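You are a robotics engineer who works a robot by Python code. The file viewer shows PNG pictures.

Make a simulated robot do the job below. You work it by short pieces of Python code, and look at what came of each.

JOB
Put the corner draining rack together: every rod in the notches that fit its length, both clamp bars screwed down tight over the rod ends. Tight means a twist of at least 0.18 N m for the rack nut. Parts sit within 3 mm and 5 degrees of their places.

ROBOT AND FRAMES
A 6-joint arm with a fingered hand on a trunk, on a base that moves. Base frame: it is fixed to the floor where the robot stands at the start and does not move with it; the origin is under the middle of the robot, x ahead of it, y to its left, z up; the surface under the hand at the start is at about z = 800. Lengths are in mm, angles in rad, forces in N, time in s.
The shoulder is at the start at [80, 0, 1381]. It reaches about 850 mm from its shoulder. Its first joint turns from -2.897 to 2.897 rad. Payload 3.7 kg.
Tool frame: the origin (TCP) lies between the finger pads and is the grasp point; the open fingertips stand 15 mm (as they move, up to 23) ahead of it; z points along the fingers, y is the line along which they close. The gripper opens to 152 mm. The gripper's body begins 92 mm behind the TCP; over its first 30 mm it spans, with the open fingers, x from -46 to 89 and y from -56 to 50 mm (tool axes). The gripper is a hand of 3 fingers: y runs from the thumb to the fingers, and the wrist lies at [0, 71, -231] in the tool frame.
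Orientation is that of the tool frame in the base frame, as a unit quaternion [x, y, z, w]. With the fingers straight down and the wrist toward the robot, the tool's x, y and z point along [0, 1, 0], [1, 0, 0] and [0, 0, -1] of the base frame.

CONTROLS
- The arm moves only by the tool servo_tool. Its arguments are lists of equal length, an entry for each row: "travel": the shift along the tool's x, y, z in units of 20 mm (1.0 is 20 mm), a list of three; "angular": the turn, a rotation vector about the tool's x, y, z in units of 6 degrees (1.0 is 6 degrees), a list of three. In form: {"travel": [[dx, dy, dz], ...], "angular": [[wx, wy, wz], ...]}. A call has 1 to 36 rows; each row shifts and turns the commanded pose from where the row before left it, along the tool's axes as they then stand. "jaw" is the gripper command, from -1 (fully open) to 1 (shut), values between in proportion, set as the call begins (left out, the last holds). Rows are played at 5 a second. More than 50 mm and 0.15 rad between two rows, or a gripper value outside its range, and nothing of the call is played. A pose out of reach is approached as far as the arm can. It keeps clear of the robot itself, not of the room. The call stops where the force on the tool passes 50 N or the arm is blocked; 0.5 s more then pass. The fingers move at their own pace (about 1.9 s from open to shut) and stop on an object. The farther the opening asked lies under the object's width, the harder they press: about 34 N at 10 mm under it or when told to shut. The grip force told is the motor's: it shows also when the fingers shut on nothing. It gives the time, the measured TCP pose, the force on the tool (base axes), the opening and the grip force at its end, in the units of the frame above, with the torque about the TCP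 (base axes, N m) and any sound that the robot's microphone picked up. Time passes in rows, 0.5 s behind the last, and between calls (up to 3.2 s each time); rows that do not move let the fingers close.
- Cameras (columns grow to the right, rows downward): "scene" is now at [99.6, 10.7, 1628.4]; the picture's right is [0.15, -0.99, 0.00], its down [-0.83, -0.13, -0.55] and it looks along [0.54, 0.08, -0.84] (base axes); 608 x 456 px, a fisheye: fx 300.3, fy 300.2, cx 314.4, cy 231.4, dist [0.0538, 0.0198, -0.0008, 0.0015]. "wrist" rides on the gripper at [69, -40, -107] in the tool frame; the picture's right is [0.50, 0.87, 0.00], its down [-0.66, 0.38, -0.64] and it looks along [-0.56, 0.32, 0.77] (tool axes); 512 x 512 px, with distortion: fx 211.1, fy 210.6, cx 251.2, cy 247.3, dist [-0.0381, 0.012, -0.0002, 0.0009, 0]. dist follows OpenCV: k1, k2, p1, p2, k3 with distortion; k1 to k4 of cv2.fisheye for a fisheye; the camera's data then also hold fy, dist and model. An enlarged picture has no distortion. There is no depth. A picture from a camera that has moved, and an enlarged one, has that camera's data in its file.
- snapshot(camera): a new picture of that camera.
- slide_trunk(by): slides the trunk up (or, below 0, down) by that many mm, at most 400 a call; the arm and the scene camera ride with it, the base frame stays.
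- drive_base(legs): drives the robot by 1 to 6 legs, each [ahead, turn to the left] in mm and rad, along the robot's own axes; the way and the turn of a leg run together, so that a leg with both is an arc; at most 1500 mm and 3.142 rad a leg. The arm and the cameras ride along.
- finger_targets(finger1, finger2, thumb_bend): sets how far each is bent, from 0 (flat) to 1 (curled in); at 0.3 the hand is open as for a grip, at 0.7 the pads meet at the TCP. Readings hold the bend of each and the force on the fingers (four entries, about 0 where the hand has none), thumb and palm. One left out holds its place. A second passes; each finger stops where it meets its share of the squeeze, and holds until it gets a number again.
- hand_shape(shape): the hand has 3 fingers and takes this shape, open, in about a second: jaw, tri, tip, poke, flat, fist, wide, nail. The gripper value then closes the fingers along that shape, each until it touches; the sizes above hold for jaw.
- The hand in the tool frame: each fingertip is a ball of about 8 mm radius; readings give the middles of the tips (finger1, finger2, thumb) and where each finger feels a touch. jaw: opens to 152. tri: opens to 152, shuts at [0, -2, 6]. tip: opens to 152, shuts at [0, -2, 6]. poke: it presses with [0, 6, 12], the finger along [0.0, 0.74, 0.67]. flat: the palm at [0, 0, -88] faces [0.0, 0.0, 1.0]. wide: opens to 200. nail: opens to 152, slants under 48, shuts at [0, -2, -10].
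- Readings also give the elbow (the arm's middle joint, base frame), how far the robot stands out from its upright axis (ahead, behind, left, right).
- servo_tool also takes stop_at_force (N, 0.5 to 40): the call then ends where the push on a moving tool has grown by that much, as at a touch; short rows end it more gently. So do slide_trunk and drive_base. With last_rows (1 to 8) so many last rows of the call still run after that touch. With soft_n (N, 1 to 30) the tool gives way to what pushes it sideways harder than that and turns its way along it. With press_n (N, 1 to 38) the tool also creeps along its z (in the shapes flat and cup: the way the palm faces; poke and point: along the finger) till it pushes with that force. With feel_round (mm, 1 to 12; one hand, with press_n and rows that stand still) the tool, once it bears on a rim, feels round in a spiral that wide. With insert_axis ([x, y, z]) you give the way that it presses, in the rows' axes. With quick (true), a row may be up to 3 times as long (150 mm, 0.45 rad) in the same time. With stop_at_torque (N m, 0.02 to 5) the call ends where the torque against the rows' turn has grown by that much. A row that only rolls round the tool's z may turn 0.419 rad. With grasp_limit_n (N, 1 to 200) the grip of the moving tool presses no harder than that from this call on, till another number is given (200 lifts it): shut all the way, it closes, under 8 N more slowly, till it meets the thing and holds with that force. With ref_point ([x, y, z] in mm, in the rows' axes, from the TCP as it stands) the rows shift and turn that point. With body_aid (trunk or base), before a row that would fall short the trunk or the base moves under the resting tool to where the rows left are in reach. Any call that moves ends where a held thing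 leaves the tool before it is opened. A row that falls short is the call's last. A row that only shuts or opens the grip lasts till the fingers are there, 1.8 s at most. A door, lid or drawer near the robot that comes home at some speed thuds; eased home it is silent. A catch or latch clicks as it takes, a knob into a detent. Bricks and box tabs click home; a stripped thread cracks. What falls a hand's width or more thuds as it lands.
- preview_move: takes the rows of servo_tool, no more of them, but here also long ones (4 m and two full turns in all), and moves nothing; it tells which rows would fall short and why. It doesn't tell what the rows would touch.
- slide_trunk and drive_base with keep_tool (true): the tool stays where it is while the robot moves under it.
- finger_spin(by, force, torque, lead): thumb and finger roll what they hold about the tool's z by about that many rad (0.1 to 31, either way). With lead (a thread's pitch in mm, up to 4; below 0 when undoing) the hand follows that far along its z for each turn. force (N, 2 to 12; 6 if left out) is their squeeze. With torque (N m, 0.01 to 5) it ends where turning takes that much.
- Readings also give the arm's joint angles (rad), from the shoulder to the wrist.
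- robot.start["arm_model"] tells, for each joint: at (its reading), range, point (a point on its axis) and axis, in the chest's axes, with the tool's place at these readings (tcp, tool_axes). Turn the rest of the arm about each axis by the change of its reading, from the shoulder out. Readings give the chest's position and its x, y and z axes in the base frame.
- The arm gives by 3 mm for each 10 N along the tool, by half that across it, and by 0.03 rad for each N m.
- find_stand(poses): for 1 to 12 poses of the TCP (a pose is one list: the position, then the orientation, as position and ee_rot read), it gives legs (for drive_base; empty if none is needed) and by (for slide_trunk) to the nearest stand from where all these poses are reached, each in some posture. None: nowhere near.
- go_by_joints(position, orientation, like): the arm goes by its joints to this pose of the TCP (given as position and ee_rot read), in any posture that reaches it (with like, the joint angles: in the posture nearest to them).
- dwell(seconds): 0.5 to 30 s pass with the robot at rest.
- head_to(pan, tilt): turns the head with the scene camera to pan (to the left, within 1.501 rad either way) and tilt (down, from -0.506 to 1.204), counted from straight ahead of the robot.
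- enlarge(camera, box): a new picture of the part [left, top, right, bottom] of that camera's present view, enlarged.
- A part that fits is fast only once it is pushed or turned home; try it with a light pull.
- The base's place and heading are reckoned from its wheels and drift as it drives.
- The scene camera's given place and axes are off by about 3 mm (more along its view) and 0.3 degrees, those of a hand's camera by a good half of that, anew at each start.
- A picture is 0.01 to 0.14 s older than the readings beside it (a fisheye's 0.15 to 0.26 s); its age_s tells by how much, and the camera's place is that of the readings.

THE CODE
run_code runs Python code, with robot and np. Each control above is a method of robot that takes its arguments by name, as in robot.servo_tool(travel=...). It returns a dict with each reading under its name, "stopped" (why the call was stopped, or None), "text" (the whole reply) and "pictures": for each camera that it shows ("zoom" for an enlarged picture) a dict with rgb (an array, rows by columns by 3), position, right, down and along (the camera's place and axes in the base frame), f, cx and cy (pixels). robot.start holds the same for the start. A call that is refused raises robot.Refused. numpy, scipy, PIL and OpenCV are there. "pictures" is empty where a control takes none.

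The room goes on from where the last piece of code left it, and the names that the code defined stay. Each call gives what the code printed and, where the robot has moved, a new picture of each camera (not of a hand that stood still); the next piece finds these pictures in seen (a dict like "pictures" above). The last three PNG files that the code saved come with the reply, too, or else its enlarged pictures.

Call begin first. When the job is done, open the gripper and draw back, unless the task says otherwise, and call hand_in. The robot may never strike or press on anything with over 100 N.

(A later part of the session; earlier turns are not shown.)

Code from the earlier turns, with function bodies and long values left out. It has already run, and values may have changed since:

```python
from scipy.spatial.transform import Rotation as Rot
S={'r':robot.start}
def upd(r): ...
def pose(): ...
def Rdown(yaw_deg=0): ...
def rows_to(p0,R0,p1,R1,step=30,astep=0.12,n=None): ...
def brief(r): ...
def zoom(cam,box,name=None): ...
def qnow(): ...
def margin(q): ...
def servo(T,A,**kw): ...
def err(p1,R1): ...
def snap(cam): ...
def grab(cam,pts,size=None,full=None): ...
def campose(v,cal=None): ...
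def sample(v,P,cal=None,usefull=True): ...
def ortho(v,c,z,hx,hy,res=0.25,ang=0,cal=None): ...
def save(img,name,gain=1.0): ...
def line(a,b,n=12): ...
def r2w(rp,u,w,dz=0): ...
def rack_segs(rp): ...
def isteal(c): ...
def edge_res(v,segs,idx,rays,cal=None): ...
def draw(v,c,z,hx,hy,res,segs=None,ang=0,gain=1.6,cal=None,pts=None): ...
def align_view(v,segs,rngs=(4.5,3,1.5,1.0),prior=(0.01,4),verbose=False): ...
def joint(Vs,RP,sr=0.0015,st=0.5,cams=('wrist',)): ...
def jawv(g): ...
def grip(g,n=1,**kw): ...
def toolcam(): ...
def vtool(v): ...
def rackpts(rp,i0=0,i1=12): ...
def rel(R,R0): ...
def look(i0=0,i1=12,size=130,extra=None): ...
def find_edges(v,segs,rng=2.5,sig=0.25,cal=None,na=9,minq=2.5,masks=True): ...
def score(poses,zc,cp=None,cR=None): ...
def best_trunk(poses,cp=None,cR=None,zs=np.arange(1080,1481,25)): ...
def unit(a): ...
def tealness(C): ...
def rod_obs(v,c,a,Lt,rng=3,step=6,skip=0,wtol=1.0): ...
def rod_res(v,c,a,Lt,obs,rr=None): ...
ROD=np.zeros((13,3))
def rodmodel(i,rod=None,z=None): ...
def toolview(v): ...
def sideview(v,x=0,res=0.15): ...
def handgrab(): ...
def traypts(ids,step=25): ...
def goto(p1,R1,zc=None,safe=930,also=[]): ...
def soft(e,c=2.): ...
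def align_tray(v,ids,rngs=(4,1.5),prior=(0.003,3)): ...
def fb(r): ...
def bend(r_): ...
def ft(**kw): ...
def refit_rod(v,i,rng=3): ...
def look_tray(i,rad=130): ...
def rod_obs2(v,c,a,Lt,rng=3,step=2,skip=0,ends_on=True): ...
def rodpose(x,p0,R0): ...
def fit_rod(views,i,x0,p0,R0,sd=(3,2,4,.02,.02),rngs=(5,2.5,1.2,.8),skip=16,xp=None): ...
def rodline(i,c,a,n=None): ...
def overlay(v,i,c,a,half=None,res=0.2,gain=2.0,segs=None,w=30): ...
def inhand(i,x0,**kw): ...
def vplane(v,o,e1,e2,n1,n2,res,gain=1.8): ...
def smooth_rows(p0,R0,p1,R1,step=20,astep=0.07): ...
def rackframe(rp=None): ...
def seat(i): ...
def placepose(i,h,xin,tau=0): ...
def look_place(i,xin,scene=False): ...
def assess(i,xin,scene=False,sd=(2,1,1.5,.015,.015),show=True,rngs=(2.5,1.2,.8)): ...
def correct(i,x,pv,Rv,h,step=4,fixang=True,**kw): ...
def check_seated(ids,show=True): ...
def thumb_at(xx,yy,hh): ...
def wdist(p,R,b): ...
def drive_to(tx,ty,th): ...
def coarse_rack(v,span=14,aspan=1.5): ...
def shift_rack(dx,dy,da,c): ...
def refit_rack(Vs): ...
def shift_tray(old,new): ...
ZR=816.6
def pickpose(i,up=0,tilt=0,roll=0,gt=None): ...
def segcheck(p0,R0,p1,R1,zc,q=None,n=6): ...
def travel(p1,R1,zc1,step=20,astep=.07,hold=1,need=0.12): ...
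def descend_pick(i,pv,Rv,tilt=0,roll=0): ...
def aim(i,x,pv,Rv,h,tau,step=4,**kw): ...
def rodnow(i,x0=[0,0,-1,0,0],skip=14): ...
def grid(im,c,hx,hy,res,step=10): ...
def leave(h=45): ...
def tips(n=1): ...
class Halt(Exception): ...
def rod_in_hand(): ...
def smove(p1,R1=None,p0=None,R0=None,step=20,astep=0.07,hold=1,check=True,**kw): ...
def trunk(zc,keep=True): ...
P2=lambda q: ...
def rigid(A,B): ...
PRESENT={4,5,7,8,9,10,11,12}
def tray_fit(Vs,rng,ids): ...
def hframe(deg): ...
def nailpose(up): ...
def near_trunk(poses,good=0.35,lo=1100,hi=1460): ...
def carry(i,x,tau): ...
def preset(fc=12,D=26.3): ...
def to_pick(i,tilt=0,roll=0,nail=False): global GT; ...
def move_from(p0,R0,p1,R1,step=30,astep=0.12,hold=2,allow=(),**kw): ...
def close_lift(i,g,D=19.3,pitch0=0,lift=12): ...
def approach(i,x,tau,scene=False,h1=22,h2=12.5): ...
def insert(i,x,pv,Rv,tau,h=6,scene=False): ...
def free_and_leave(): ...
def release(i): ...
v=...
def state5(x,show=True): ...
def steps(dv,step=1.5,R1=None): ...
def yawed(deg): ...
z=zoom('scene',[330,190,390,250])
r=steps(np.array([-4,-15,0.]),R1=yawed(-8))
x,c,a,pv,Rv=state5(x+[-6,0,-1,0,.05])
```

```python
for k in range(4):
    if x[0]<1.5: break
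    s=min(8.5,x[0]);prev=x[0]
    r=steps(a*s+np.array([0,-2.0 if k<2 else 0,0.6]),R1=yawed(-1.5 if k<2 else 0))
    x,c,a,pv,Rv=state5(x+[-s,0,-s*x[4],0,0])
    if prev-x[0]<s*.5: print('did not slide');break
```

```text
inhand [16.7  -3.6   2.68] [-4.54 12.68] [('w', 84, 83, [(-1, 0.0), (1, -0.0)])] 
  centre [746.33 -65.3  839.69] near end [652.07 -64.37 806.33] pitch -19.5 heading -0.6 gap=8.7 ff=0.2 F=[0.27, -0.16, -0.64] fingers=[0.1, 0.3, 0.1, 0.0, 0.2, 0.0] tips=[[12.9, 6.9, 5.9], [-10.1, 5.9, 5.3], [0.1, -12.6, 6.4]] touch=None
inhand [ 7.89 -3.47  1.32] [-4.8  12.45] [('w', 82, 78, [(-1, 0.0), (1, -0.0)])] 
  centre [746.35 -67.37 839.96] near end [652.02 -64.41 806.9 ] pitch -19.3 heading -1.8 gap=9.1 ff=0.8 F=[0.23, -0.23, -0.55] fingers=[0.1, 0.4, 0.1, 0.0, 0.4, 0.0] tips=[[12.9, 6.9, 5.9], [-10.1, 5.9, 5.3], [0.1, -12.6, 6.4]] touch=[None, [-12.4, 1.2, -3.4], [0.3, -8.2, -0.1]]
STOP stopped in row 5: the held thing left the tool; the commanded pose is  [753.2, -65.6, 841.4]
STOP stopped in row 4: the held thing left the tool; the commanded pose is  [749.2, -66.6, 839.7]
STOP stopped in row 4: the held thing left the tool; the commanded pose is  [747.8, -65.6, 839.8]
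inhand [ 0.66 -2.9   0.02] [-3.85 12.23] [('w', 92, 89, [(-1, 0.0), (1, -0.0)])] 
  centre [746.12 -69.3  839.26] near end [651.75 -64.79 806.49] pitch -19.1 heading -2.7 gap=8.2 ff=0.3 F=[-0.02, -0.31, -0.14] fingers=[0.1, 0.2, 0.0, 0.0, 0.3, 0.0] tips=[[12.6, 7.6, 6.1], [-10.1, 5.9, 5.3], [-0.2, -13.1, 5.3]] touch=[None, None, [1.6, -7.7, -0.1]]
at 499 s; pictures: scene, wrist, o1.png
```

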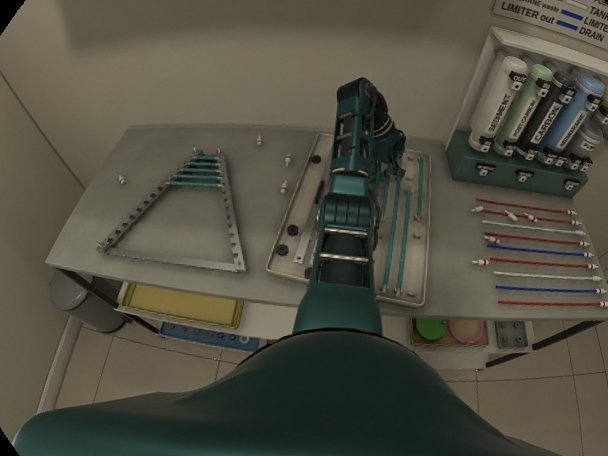

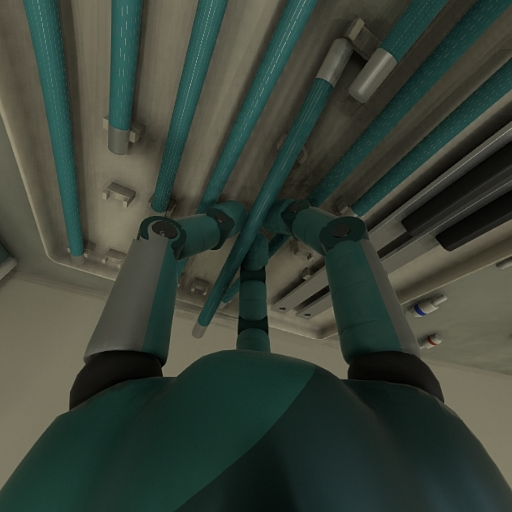

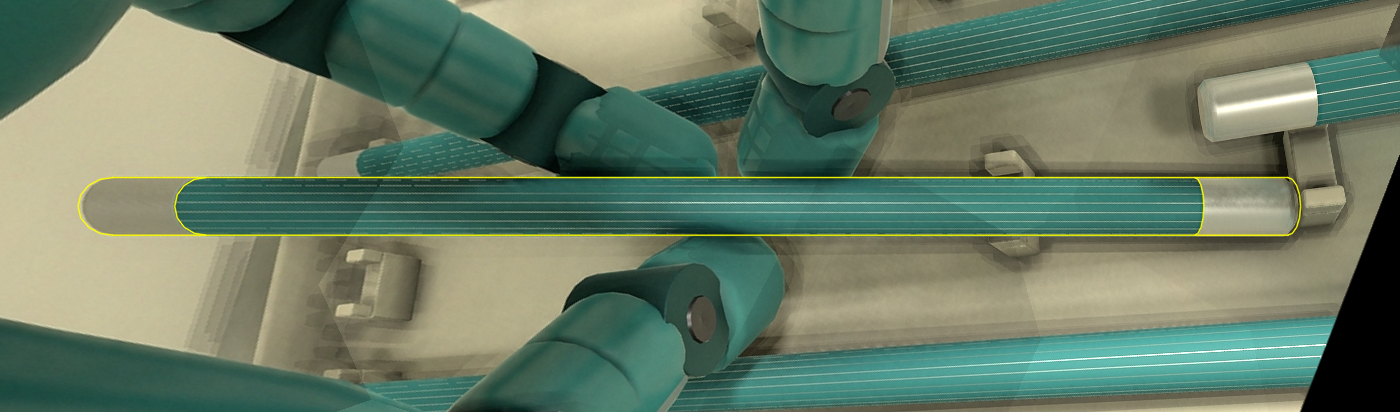

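```python
import inspect
a=robot.snapshot(camera='wrist');b=robot.snapshot(camera='scene')
save(a['pictures']['wrist']['rgb'],'o1.png',2);save(b['pictures']['scene']['rgb'],'o2.png',2)
```

```text
at 499 s; pictures: o1.png, o2.png
```

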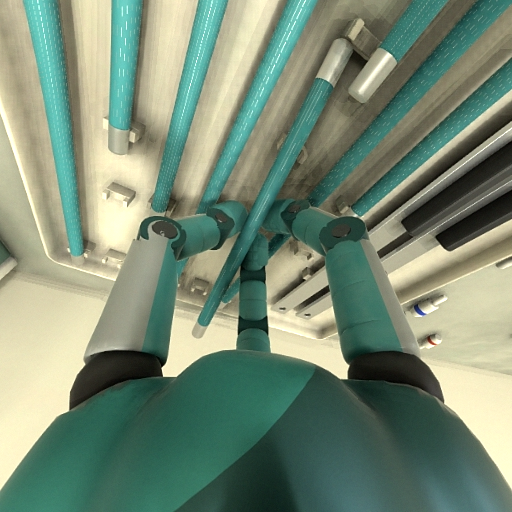

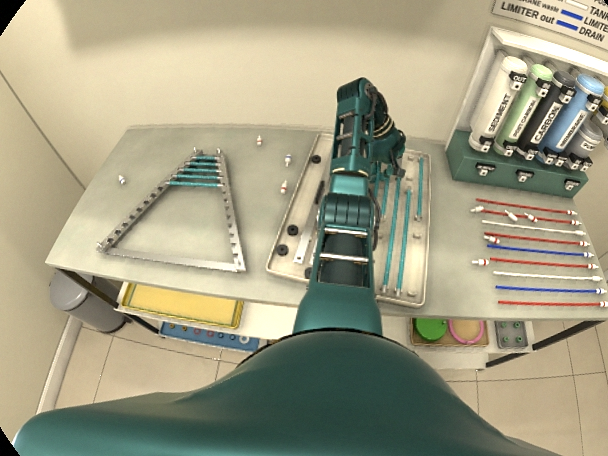

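```python
x,c,a,pv,Rv=state5(x,show=False)
r=steps(np.array([3.0,0.6,-12]),step=2);print(fb(r))
x2=x.copy();x2[4]-=0.13;x2[3]+=.04
x,c,a,pv,Rv=state5(x2)
```

```text
inhand [ 0.66 -2.91  0.01] [-3.85 12.24] [('w', 88, 80, [(-1, 0.0), (1, -0.0)])] 
  centre [746.1  -69.3  839.24] near end [651.74 -64.81 806.44] pitch -19.1 heading -2.7 gap=8.2 ff=0.3 F=[-0.02, -0.31, -0.14] fingers=[0.1, 0.2, 0.0, 0.0, 0.3, 0.0] tips=[[12.6, 7.6, 6.1], [-10.1, 5.9, 5.3], [-0.2, -13.1, 5.3]] touch=[None, None, [1.6, -7.7, -0.1]]
gap=9.9 ff=0.4 F=[0.28, 0.17, 0.03] fingers=[0.1, 0.2, 0.0, 0.0, 0.2, 0.0] tips=[[12.6, 7.6, 6.1], [-10.1, 5.9, 5.3], [-0.5, -13.8, 7.2]] touch=None
inhand [-0.19 -3.58  0.7 ] [1.09 3.58] [('w', 103, 103, [(-1, 0.0), (1, -0.0)])] 
  centre [750.01 -70.01 826.02] near end [652.67 -56.4  807.62] pitch -10.6 heading -8.0 gap=9.9 ff=0.4 F=[0.28, 0.17, 0.03] fingers=[0.1, 0.2, 0.0, 0.0, 0.2, 0.0] tips=[[12.6, 7.6, 6.1], [-10.1, 5.9, 5.3], [-0.5, -13.8, 7.2]] touch=None
at 501 s; pictures: scene, wrist, o1.png
```

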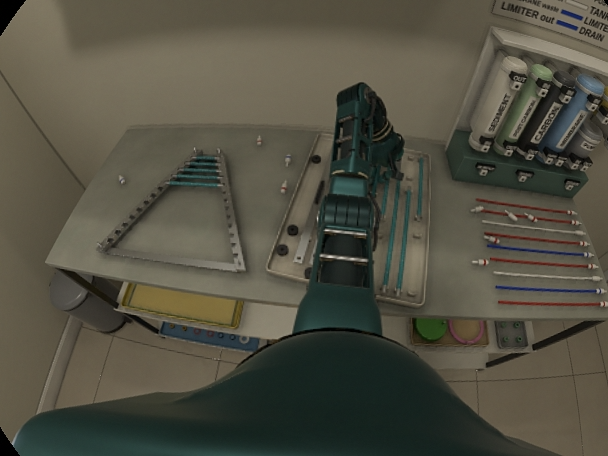

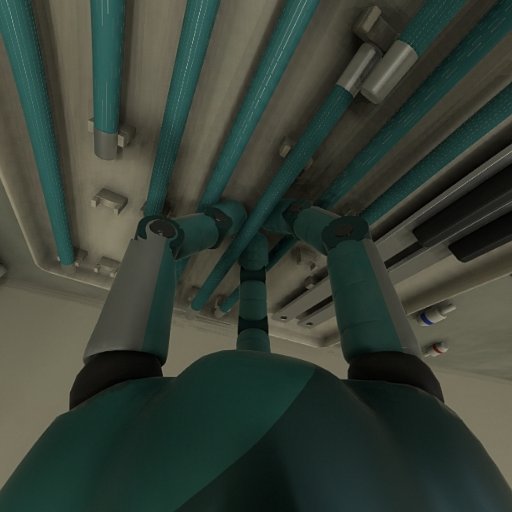

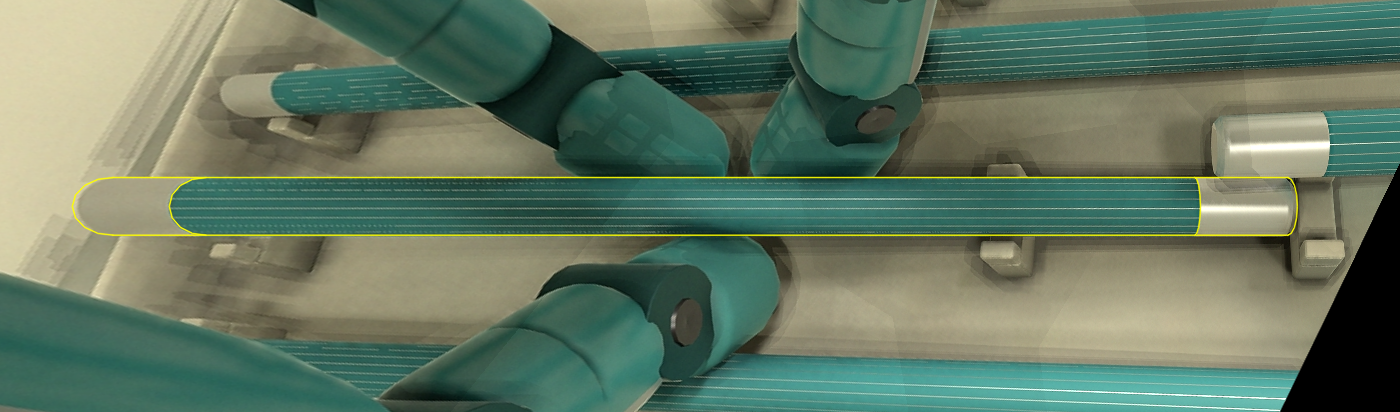

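```python
p0,R0=pose()
ax=unit(np.cross(a,[0,0,1]))   # rotating about ax raises the near end
test=Rot.from_rotvec(ax*.1).apply(a);assert test[2]>a[2]
cen=p0+R0@x[:3]
def at(dv,deg):
    Q=Rot.from_rotvec(ax*np.radians(deg)).as_matrix();R=Q@R0;return cen+np.array(dv)-R@x[:3],R
pA,RA=at([15,-1.8,1.0],2.3);pB,RB=at([22,-2.5,6],10.6)
T1,A1=rows_to(p0,R0,pA,RA,4,.02);T2,A2=rows_to(pA,RA,pB,RB,3,.035)
r=servo(T1+T2+[[0,0,0]]*2,A1+A2+[[0,0,0]]*2);print(len(T1),len(T2),r['stopped'],fb(r))
x,c,a,pv,Rv=state5(x)
```

```text
4 5 None gap=7.0 ff=0.2 F=[0.2, -0.2, -0.1] fingers=[0.2, 0.0, 0.1, 0.1, 0.3, 0.0] tips=[[12.6, 7.6, 6.1], [-10.1, 5.9, 5.3], [0.3, -11.3, 5.2]] touch=None
inhand [ 3.99 -4.07  1.71] [-0.43  8.34] [('w', 100, 99, [(-1, -0.0), (1, 0.0)])] 
  centre [762.57 -71.08 828.74] near end [664.77 -60.08 811.04] pitch -10.2 heading -6.4 gap=7.0 ff=0.2 F=[0.2, -0.2, -0.1] fingers=[0.2, 0.0, 0.1, 0.1, 0.3, 0.0] tips=[[12.6, 7.6, 6.1], [-10.1, 5.9, 5.3], [0.3, -11.3, 5.2]] touch=None
at 504 s; pictures: scene, wrist, o1.png
```

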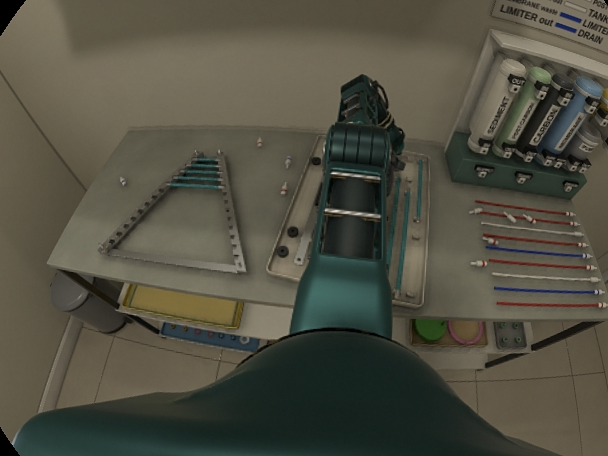

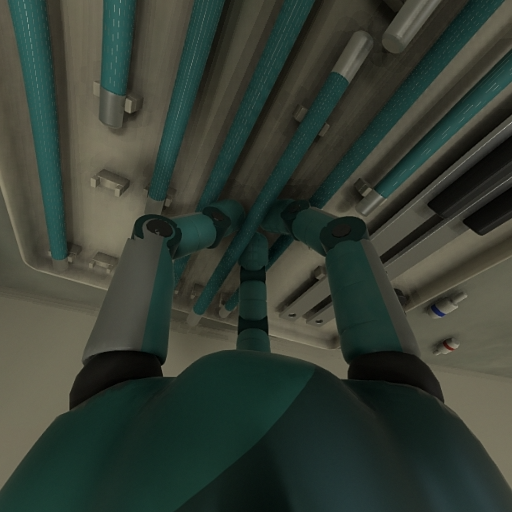

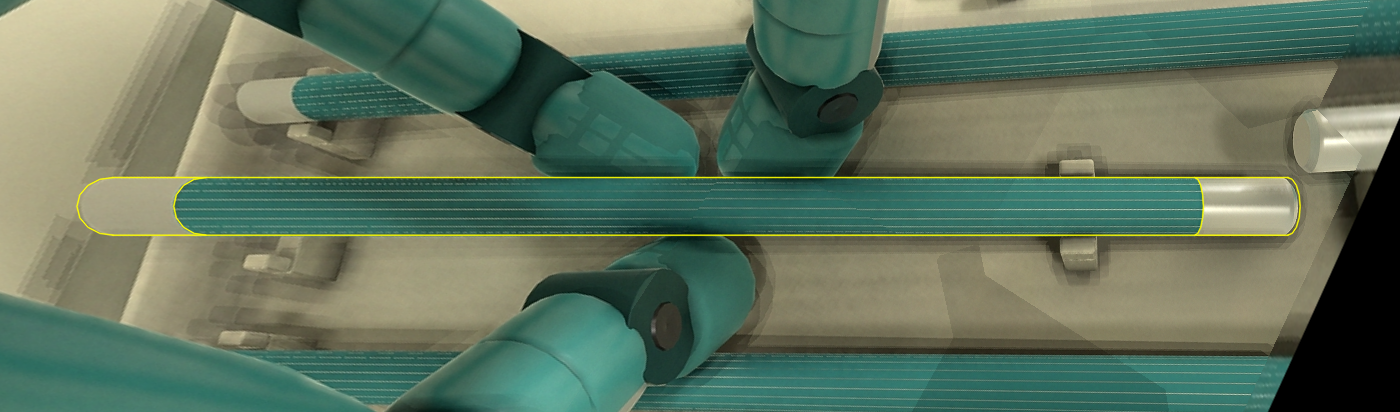

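```python
p,R=pose();print(p,pB,rel(R,RB),S['r']['joints'] if 'joints' in S['r'] else S['r'].keys())
print(pv,np.degrees(np.arcsin(Rv[2,0])))
R1=Rdown(85)
r=steps(np.array([4,-0.5,-6]),step=2,R1=R1);print(fb(r))
x2=x.copy();x2[4]-=0.06
x,c,a,pv,Rv=state5(x2);print(pv,rel(Rv,R1))
```

```text
[767.5 -68.6 830.7] [772.33 -70.12 832.15] [-0.7  -5.14 -0.09] dict_keys(['stopped', 'text', 'clock', 'position', 'ee_rot', 'force', 'ft_torque', 'finger_gap', 'finger_force', 'shape', 'bend', 'finger forces', 'fingertips', 'joint angles', 'elbow', 'out of reach, approached as far as the arm can', "joints allow a turn about the tool's z of", 'trunk travel left (down, up)', 'robot x, y, heading', 'stands out', 'chest position', 'chest axes', 'head pan, tilt', 'stops so far', 'pictures'])
[766.95 -67.51 830.61] -1.8584074302167473
STOP stopped in row 3: the held thing left the tool; the commanded pose is  [766.5, -69.6, 828.3]
STOP stopped in row 3: the held thing left the tool; the commanded pose is  [766.0, -67.9, 828.1]
STOP stopped in row 3: the held thing left the tool; the commanded pose is  [765.5, -66.5, 826.0]
STOP stopped in row 3: the held thing left the tool; the commanded pose is  [763.5, -65.8, 826.3]
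STOP stopped in row 3: the held thing left the tool; the commanded pose is  [763.4, -65.9, 825.9]
STOP stopped in row 3: the held thing left the tool; the commanded pose is  [763.3, -65.9, 825.8]
gap=8.5 ff=1.1 F=[0.3, -0.6, 0.0] fingers=[0.0, 0.6, 0.1, 0.0, 0.7, 0.1] tips=[[12.2, 7.0, 7.3], [-10.1, 5.9, 5.3], [-0.1, -13.1, 6.9]] touch=[None, [-11.4, -0.6, -0.9], [0.0, -8.1, 0.4]]
inhand [11.28 -3.12  1.68] [-0.21  5.91] [('w', 94, 93, [(-1, -0.0), (1, 0.0)])] 
  centre [751.95 -68.09 823.29] near end [653.23 -58.35 810.7 ] pitch -7.2 heading -5.6 gap=8.5 ff=1.1 F=[0.3, -0.6, 0.0] fingers=[0.0, 0.6, 0.1, 0.0, 0.7, 0.1] tips=[[12.2, 7.0, 7.3], [-10.1, 5.9, 5.3], [-0.1, -13.1, 6.9]] touch=[None, [-11.4, -0.6, -0.9], [0.0, -8.1, 0.4]]
[763.45 -66.13 825.25] [ 0.13 -1.34 -0.82]
at 511 s; pictures: scene, wrist, o1.png
```

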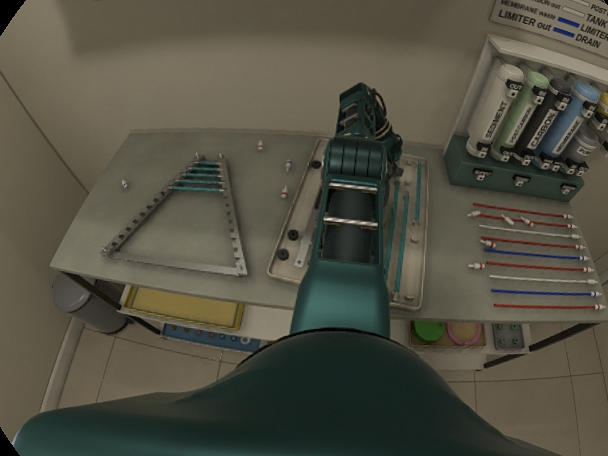

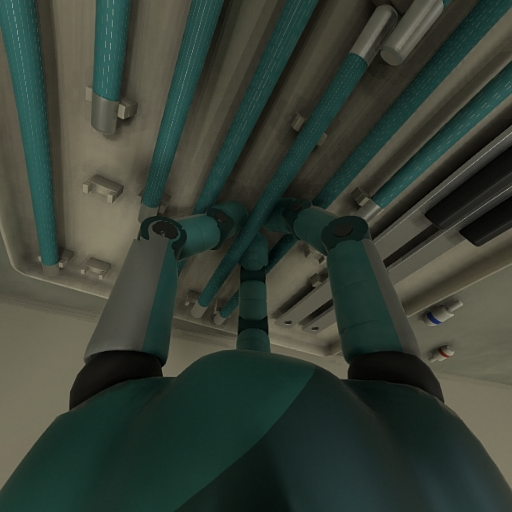

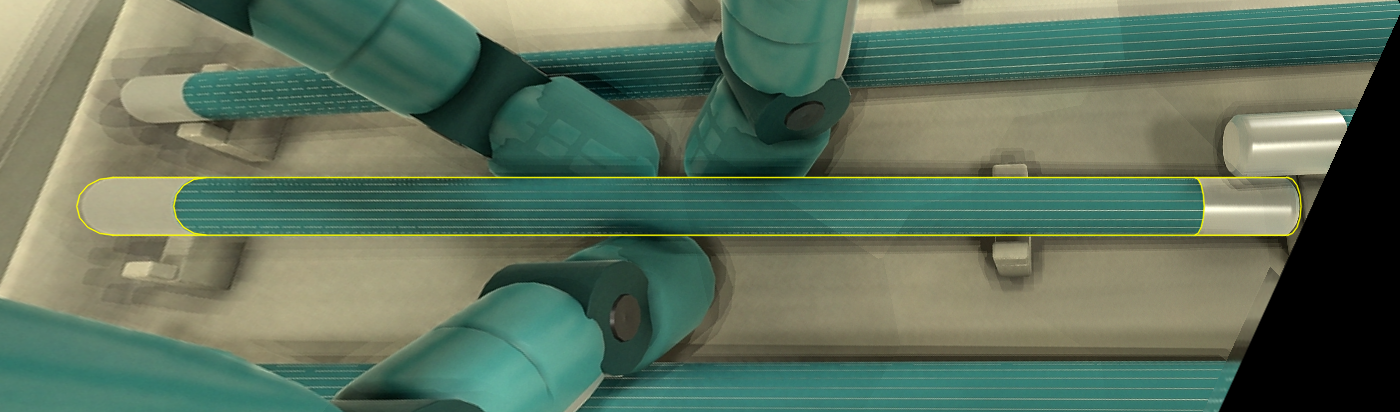

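```python
print(S['r']['text'])
print([ (j['range']) for j in robot.start['arm_model']['joints']] if 'joints' in robot.start['arm_model'] else robot.start['arm_model'])
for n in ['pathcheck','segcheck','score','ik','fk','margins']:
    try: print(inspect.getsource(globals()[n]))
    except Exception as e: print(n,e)
p,R=pose()
for z in range(1100,1461,40): print(z,round(score([(p,Rdown(85)),(p+[35,0,0],Rdown(85))],z),2),end='; ')
```

```text
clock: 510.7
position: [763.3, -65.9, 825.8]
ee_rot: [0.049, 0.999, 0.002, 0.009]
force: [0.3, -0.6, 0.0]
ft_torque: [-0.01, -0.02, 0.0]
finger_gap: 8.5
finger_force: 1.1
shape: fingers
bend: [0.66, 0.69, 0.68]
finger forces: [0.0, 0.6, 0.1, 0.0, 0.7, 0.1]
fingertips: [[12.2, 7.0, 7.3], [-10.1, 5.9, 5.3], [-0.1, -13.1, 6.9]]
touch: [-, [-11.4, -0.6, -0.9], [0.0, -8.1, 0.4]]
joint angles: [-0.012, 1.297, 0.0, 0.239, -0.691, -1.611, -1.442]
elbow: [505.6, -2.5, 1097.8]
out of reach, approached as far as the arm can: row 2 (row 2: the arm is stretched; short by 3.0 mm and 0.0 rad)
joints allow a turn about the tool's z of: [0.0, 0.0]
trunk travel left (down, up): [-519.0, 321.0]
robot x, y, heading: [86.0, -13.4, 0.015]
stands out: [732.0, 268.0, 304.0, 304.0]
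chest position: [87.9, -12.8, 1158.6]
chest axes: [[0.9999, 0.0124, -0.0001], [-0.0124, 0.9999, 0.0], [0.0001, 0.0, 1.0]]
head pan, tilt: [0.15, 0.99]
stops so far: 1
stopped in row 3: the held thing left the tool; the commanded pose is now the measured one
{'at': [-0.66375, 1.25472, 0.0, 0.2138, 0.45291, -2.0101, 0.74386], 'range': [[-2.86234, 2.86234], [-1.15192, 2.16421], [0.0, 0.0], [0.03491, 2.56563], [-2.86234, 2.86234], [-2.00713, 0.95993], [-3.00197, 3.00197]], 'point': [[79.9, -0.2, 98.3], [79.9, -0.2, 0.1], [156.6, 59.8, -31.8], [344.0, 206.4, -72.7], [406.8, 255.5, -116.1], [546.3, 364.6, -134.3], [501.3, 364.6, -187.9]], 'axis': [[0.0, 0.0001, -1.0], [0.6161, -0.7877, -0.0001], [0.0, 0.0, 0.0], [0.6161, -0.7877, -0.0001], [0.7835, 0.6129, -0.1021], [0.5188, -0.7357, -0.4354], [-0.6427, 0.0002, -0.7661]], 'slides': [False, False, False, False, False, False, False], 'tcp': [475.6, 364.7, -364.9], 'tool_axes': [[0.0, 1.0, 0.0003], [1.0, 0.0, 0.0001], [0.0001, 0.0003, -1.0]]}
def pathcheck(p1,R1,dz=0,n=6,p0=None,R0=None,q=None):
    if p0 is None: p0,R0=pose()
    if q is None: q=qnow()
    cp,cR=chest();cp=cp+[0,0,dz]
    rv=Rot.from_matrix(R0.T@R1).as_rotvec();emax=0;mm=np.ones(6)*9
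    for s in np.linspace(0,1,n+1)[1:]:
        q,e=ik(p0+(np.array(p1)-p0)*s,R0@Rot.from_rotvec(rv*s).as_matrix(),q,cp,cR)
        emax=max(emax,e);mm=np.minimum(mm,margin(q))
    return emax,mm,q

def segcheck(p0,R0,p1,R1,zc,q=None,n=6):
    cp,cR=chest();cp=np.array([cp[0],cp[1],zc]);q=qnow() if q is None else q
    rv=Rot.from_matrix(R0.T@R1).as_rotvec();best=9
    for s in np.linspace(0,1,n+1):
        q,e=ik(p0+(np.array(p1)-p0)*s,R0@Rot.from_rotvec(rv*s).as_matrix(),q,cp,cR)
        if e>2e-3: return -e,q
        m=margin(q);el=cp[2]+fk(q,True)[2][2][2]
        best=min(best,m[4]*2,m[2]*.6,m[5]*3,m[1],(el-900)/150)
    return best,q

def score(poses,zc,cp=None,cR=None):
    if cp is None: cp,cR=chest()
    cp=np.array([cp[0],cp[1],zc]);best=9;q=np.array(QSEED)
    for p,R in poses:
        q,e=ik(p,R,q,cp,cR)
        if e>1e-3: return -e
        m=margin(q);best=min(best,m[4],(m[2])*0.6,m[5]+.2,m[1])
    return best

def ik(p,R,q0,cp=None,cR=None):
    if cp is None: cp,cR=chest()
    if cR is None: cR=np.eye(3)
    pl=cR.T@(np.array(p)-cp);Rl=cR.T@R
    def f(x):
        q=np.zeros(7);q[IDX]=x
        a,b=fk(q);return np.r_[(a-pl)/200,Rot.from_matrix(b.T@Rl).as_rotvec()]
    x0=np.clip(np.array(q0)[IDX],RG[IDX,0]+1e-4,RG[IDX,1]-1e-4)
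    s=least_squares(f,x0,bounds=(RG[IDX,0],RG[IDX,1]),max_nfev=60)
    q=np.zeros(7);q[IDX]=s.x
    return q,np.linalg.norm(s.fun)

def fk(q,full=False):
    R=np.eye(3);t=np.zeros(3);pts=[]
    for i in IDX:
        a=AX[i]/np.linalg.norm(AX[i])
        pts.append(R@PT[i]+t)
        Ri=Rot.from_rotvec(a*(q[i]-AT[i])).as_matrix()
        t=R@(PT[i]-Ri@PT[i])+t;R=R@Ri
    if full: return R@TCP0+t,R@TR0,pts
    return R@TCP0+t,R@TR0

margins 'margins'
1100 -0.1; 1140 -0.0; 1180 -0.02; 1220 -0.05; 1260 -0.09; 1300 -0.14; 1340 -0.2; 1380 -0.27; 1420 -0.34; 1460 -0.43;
at 511 s; pictures: none, as the robot has not moved
```

```python
def Rt(yaw,tilt=0,roll=0): return Rdown(yaw)@Rot.from_euler('x',roll,degrees=True).as_matrix()@Rot.from_euler('y',-tilt,degrees=True).as_matrix()
R1=Rt(85,8);p0,R0=pose();off=p0-pv;print(off)
print([round(score([(np.array([764,-66,820.]),R1),(np.array([795,-69,820.]),R1)],z),2) for z in (1120,1140,1160)])
def goto(tgt,R1,step=2,n=8,astep=.03,f=3):
    for k in range(n):
        p1,Ra=pose()
        T,A=rows_to(p1,Ra,np.array(tgt,float),R1,step,astep)
        r=servo(T+[[0,0,0]]*2,A+[[0,0,0]]*2,**({'stop_at_force':f} if f else {}))
        if r['stopped']: print(' STOP',r['stopped'][:60],r['position'])
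        if not r['stopped'] or 'left the tool' not in r['stopped']: break
    if any('out of reach' in k for k in r): print('REACH',[r[k] for k in r if 'out of reach' in k])
    return r
r=goto(np.array([764,-66,821.3])+off,R1);print(r['position'],fb(r))
x2=x.copy();x2[4]=-.07
x,c,a,pv,Rv=state5(x2);print(pv,rel(Rv,R1))
```

```text
[-0.15  0.23  0.55]
[np.float64(0.18), np.float64(-0.0), np.float64(-0.02)]
 STOP stopped in row 4: the held thing left the tool; the commande [764.6, -67.3, 824.7]
 STOP stopped in row 4: the held thing left the tool; the commande [764.3, -67.4, 823.0]
 STOP stopped in row 4: the held thing left the tool; the commande [764.9, -66.1, 821.6]
[764.6, -65.7, 821.8] gap=7.5 ff=1.3 F=[-0.07, -1.77, 0.84] fingers=[2.2, 0.3, 0.1, 0.1, 0.3, 0.0] tips=[[12.5, 7.3, 6.2], [-10.1, 5.9, 5.3], [0.6, -12.0, 7.6]] touch=[[28.1, 22.7, -3.2], [-12.0, 0.4, -0.8], [-0.6, -8.0, -1.3]]
inhand [11.77 -3.   -1.8 ] [-0.12 -1.15] [('w', 97, 95, [(-1, -0.0), (1, 0.0)])] 
  centre [750.42 -67.11 823.2 ] near end [651.51 -58.88 811.04] pitch -7.0 heading -4.8 gap=7.5 ff=1.3 F=[-0.07, -1.77, 0.84] fingers=[2.2, 0.3, 0.1, 0.1, 0.3, 0.0] tips=[[12.5, 7.3, 6.2], [-10.1, 5.9, 5.3], [0.6, -12.0, 7.6]] touch=[[28.1, 22.7, -3.2], [-12.0, 0.4, -0.8], [-0.6, -8.0, -1.3]]
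[762.54 -65.13 823.11] [ 0.39 -0.17  0.17]
at 515 s; pictures: scene, wrist, o1.png
```

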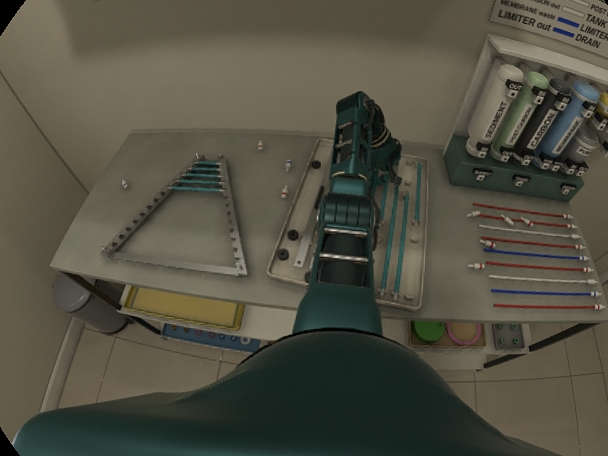

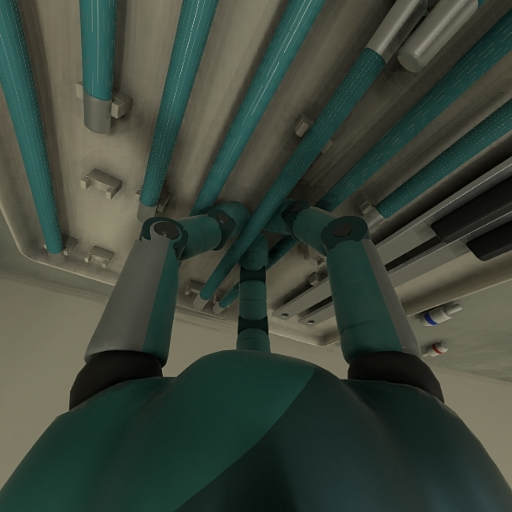

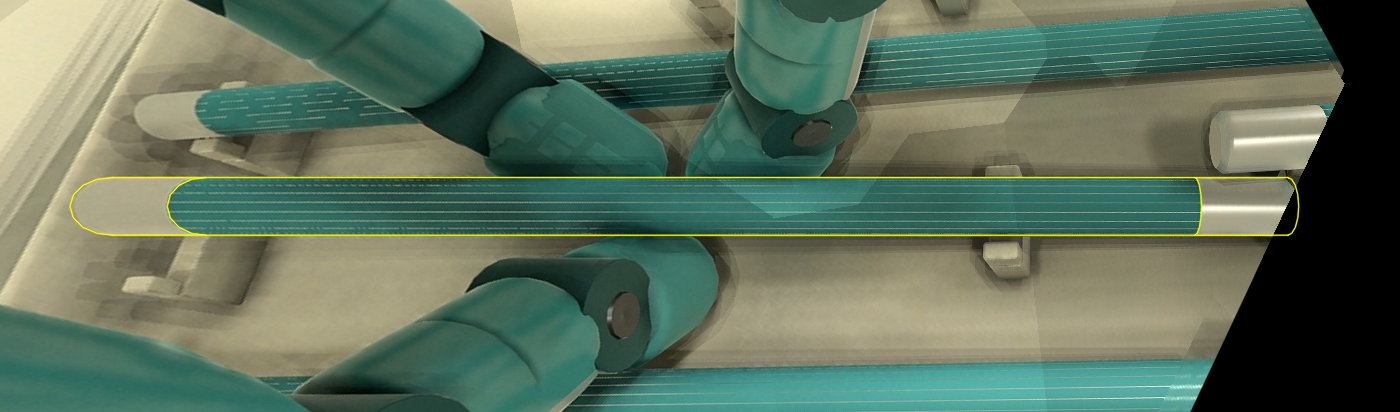

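```python
p0,R0=pose()
r=goto(p0+[0,-1.0,2.0],R1);print(r['position'],fb(r))
p0,R0=pose()
r=goto(p0+[16,-1.4,0],R1,step=2);print(r['position'],fb(r))
x2=x.copy();x2[0]+=3
x,c,a,pv,Rv=state5(x2);print(pv,rel(Rv,R1))
```

```text
STOP stopped in row 4: the held thing left the tool; the commande [763.4, -66.5, 824.4]
 STOP stopped in row 3: the held thing left the tool; the commande [763.9, -66.7, 824.2]
 STOP stopped in row 3: the held thing left the tool; the commande [765.0, -65.1, 822.7]
 STOP stopped in row 3: the held thing left the tool; the commande [762.8, -68.7, 823.8]
 STOP stopped in row 4: the held thing left the tool; the commande [766.1, -66.1, 825.3]
 STOP stopped in row 4: the held thing left the tool; the commande [765.4, -67.3, 823.9]
 STOP stopped in row 3: the held thing left the tool; the commande [765.4, -67.1, 824.1]
 STOP stopped in row 3: the held thing left the tool; the commande [765.1, -67.0, 824.0]
[765.1, -67.0, 824.0] gap=10.4 ff=1.6 F=[0.19, -1.28, 1.08] fingers=[1.1, 0.8, 0.1, 0.1, 0.9, 0.0] tips=[[13.8, 8.4, 6.7], [-10.1, 5.9, 5.3], [0.5, -12.5, 7.0]] touch=[[29.0, 23.5, -1.5], [-11.0, -0.1, 0.4], [0.2, -8.3, -0.2]]
 STOP stopped in row 4: the held thing left the tool; the commande [768.4, -66.7, 825.5]
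 STOP stopped in row 4: the held thing left the tool; the commande [772.3, -68.7, 824.5]
 STOP stopped in row 4: the held thing left the tool; the commande [775.5, -68.9, 823.6]
 STOP stopped in row 5: the held thing left the tool; the commande [779.7, -67.8, 824.0]
 STOP stopped in row 3: the held thing left the tool; the commande [781.9, -67.7, 825.7]
 STOP stopped in row 4: the force on the tool changed by as much a [780.8, -68.6, 825.2]
[780.8, -68.6, 825.2] gap=10.9 ff=1.3 F=[0.24, 0.42, 3.74] fingers=[1.2, 0.1, 0.1, 0.0, 0.4, 0.0] tips=[[15.2, 8.9, 8.8], [-10.1, 5.9, 5.3], [-0.6, -12.2, 6.1]] touch=[[16.3, 3.7, 19.5], None, [-0.3, -8.3, -2.2]]
inhand [18.44 -2.81 -1.97] [ 0.56 -1.25] [('w', 93, 77, [(-1, 0.0), (1, 0.0)])] 
  centre [761.53 -69.21 823.83] near end [662.75 -59.14 811.94] pitch -6.8 heading -5.8 gap=10.9 ff=1.3 F=[0.24, 0.42, 3.74] fingers=[1.2, 0.1, 0.1, 0.0, 0.4, 0.0] tips=[[15.2, 8.9, 8.8], [-10.1, 5.9, 5.3], [-0.6, -12.2, 6.1]] touch=[[16.3, 3.7, 19.5], None, [-0.3, -8.3, -2.2]]
[780.25 -68.12 824.46] [-0.34 -0.05 -0.3 ]
at 533 s; pictures: scene, wrist, o1.png
```

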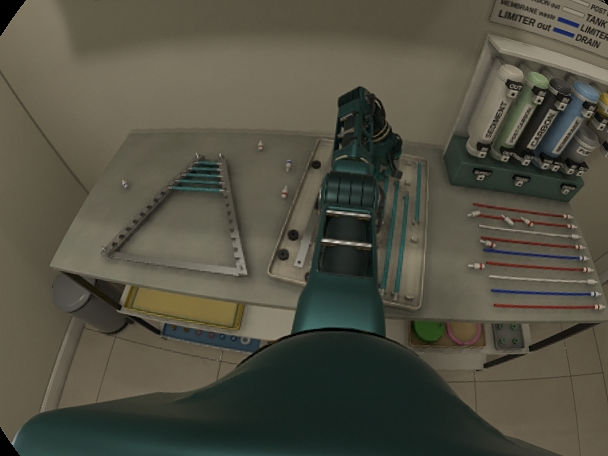

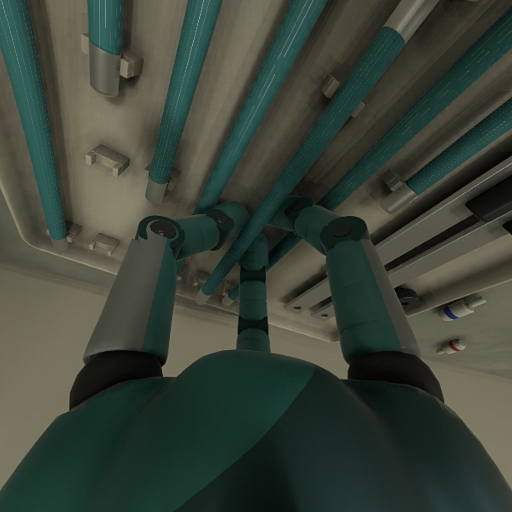

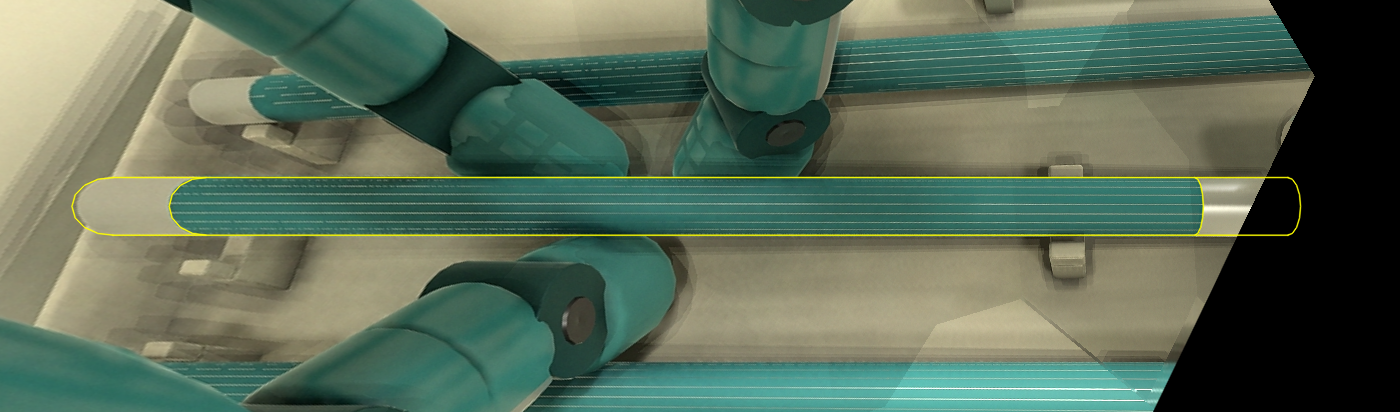

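```python
print(S['r']['chest position'])
R1=Rt(85,10)
p0,R0=pose()
print([round(score([(p0+[22,-2,1],R1)],z),2) for z in (1100,1120,1140,1160)])
def plain(tgt,R1,step=2,n=10,astep=.03,tol=1.5):
    for k in range(n):
        p1,Ra=pose()
        if k and np.linalg.norm(p1-tgt)<tol: break
        T,A=rows_to(p1,Ra,np.array(tgt,float),R1,step,astep)
        r=servo(T+[[0,0,0]]*1,A+[[0,0,0]]*1)
        if r['stopped']: print(' STOP',r['stopped'][:50],r['position'],r['force'])
        if not r['stopped'] or 'left the tool' not in r['stopped'] or np.linalg.norm(r['force'])>5: break
    if any('out of reach' in k for k in r): print('REACH',[r[k] for k in r if 'out of reach' in k])
    return r
r=plain(p0+[3,-1,2.2],R1);print(r['position'],fb(r))
p0,R0=pose()
r=plain(p0+[16,-1.4,0],R1,step=3);print(r['position'],fb(r))
x2=x.copy();x2[0]+=4
x,c,a,pv,Rv=state5(x2);print(pv,rel(Rv,R1))
```

```text
[87.7, -12.7, 1159.0]
[np.float64(0.25), np.float64(0.21), np.float64(-0.0), np.float64(-0.01)]
[783.9, -69.5, 826.0] gap=12.1 ff=1.0 F=[-0.5, 0.3, 1.7] fingers=[0.9, 0.2, 0.0, 0.0, 0.2, 0.1] tips=[[16.1, 8.7, 9.3], [-10.1, 5.9, 5.3], [-0.6, -12.2, 6.1]] touch=[[17.7, 5.6, 19.3], None, None]
[801.3, -71.5, 827.3] gap=13.7 ff=0.8 F=[0.0, 0.1, 0.5] fingers=[1.1, 0.2, 0.0, 0.1, 0.2, 0.0] tips=[[16.8, 9.7, 10.5], [-10.1, 5.9, 5.3], [-0.6, -12.2, 6.1]] touch=[[20.2, 5.8, 20.1], None, None]
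inhand [18.35 -2.84 -3.07] [ 0.85 -3.73] [('w', 85, 76, [(-1, 0.0), (1, -0.0)])] 
  centre [780.15 -71.82 825.83] near end [681.37 -61.23 814.46] pitch -6.5 heading -6.1 gap=13.7 ff=0.8 F=[0.0, 0.1, 0.5] fingers=[1.1, 0.2, 0.0, 0.1, 0.2, 0.0] tips=[[16.8, 9.7, 10.5], [-10.1, 5.9, 5.3], [-0.6, -12.2, 6.1]] touch=[[20.2, 5.8, 20.1], None, None]
[798.94 -70.7  826.07] [-0.08 -0.25 -0.27]
at 535 s; pictures: scene, wrist, o1.png
```

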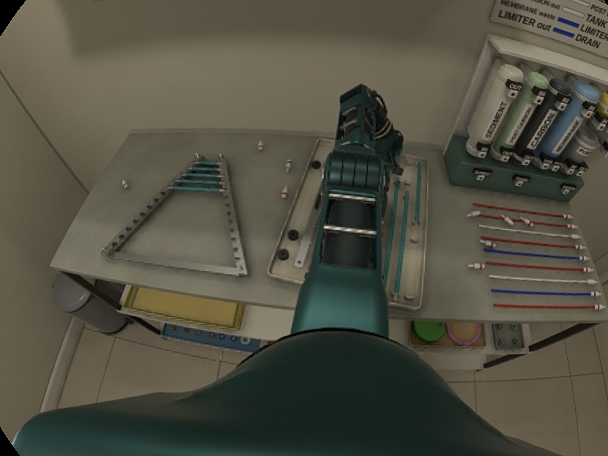

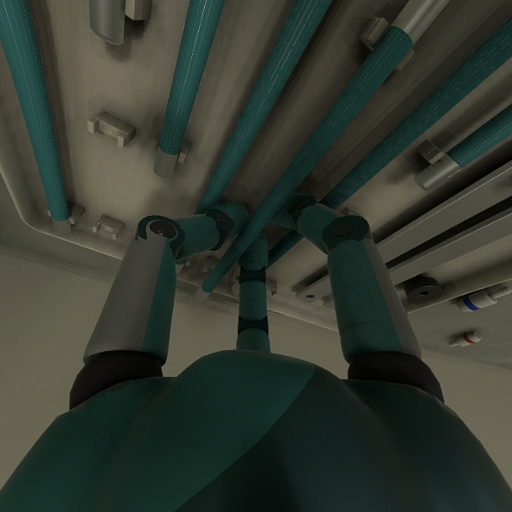

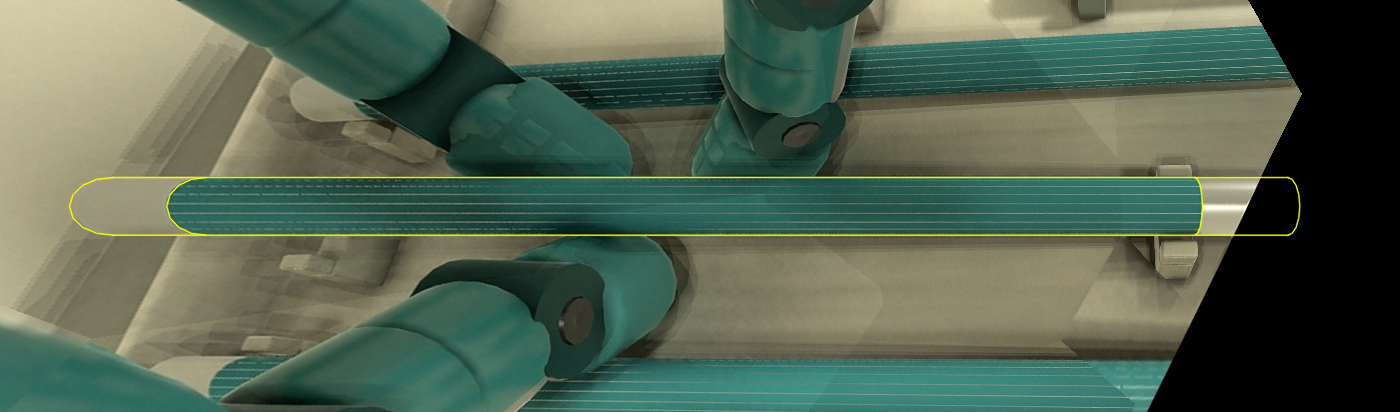

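```python
p0,R0=pose()
r=ft(finger1=bend(17))
r=plain(pv+off+[0,1.7,0],R1,step=1);print(r['position'],fb(r))
r=ft(finger1=bend(20),finger2=bend(20),thumb_bend=bend(16));print(fb(r))
r=upd(robot.dwell(seconds=1));print(fb(r))
x2=x.copy();x2[2]=8;x2[4]=-.17
x,c,a,pv,Rv=state5(x2);print(pv,rel(Rv,R1))
```

```text
[798.5, -69.2, 826.7] gap=11.3 ff=0.8 F=[0.0, -1.1, 1.1] fingers=[1.6, 0.7, 0.0, 0.0, 0.7, 0.1] tips=[[16.2, 9.4, 6.0], [-10.1, 5.9, 5.3], [0.3, -11.8, 7.1]] touch=[[32.0, 23.5, -1.7], [-11.5, -0.5, 0.0], [-0.5, -8.1, -1.2]]
gap=19.2 ff=1.4 F=[0.2, -1.64, 1.9] fingers=[2.8, 0.0, 0.0, 0.0, 0.2, 0.0] tips=[[16.7, 9.1, 6.8], [-18.5, 10.4, 3.8], [0.0, -20.5, 6.8]] touch=[[27.1, 21.7, 1.4], None, None]
gap=19.3 ff=1.5 F=[-0.41, -1.93, 1.72] fingers=[2.6, 0.0, 0.0, 0.0, 0.0, 0.1] tips=[[16.5, 10.0, 5.8], [-18.5, 10.4, 3.8], [0.0, -20.5, 6.8]] touch=[[33.7, 22.7, -1.7], None, None]
inhand [19.35 -3.29  7.71] [ 0.06 -9.99] [('w', 106, 105, [(-1, -0.0), (1, 0.0)])] 
  centre [778.44 -70.16 816.02] near end [678.85 -61.06 815.97] pitch -0.0 heading -5.2 gap=19.3 ff=1.5 F=[-0.41, -1.93, 1.72] fingers=[2.6, 0.0, 0.0, 0.0, 0.0, 0.1] tips=[[16.5, 10.0, 5.8], [-18.5, 10.4, 3.8], [0.0, -20.5, 6.8]] touch=[[33.7, 22.7, -1.7], None, None]
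[796.38 -68.37 826.95] [-0.56  0.03 -0.16]
at 540 s; pictures: scene, wrist, o1.png
```

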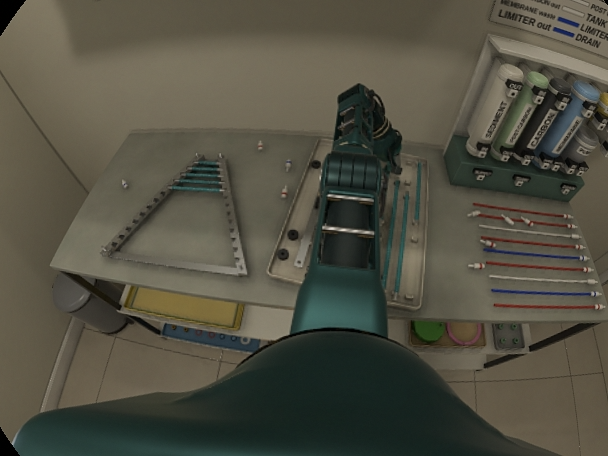

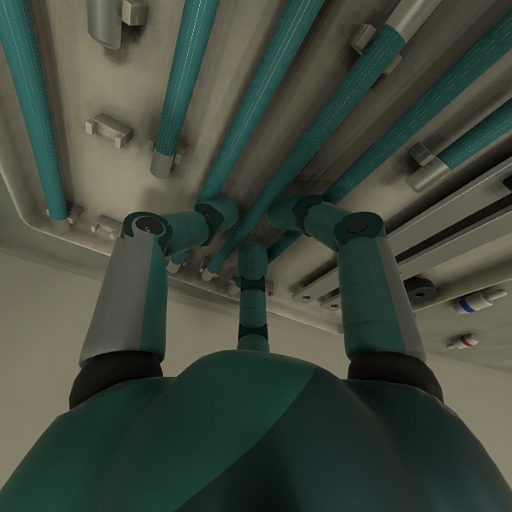

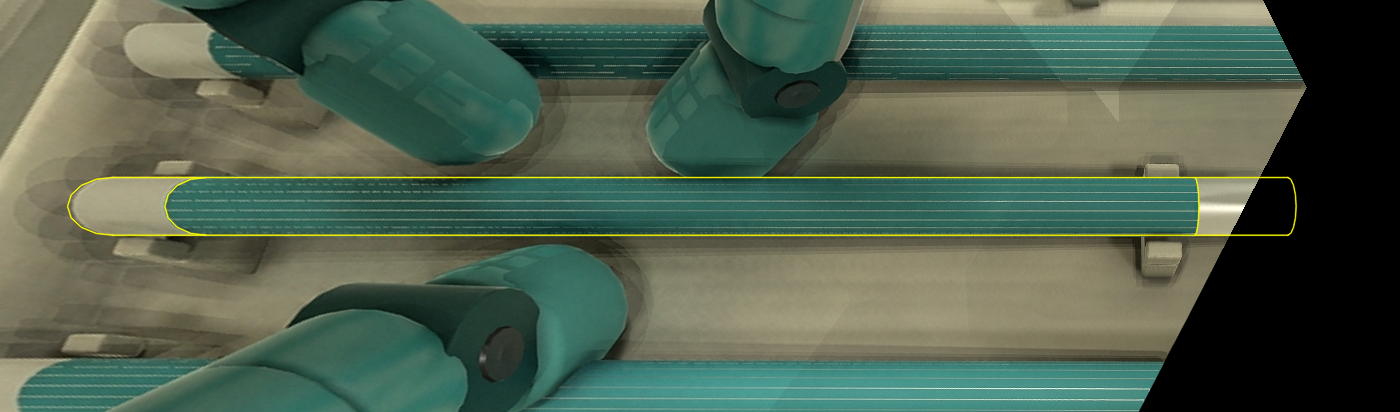

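```python
ROD[5]=[778.4,-70.2,np.radians(-5.2)];PRESENT.add(5)
p0,R0=pose()
r=plain(p0+[0,-1,14],R1,step=2.5);print(r['position'],fb(r))
r=plain(p0+[-25,0,55],R1,step=10);print(r['position'],fb(r))
assert r['position'][2]>875
r=smove(np.array([680,-100,890.]),Rt(85,5),step=25);print(brief(r))
r=upd(robot.hand_shape(shape='nail'));r=grip(30,2,grasp_limit_n=5);print(fb(r))
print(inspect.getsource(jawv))
v=align_tray(grab('wrist',traypts([5,7,8,9,10,11,12]),size=170),[5,7,8,9,10,11,12]);print(v['q'],v['adj'])
save(draw(v,(660,-70),ZR,250,150,.4),'o1.png')
```

```text
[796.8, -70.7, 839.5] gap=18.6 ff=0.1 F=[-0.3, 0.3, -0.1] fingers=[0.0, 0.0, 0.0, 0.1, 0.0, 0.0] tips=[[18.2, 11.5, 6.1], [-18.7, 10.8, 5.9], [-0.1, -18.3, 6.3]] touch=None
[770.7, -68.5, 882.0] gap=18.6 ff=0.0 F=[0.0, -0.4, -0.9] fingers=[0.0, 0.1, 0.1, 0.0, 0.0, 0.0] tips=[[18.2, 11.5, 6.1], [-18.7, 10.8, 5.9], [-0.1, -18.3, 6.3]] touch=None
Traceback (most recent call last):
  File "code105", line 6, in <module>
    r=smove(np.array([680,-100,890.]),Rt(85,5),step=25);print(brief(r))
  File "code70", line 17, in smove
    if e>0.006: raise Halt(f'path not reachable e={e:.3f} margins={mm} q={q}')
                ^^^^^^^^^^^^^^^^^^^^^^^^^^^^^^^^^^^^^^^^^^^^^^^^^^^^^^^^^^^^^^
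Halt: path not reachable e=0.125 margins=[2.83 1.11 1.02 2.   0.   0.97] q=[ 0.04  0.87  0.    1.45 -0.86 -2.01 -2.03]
at 543 s; pictures: scene, wrist
```

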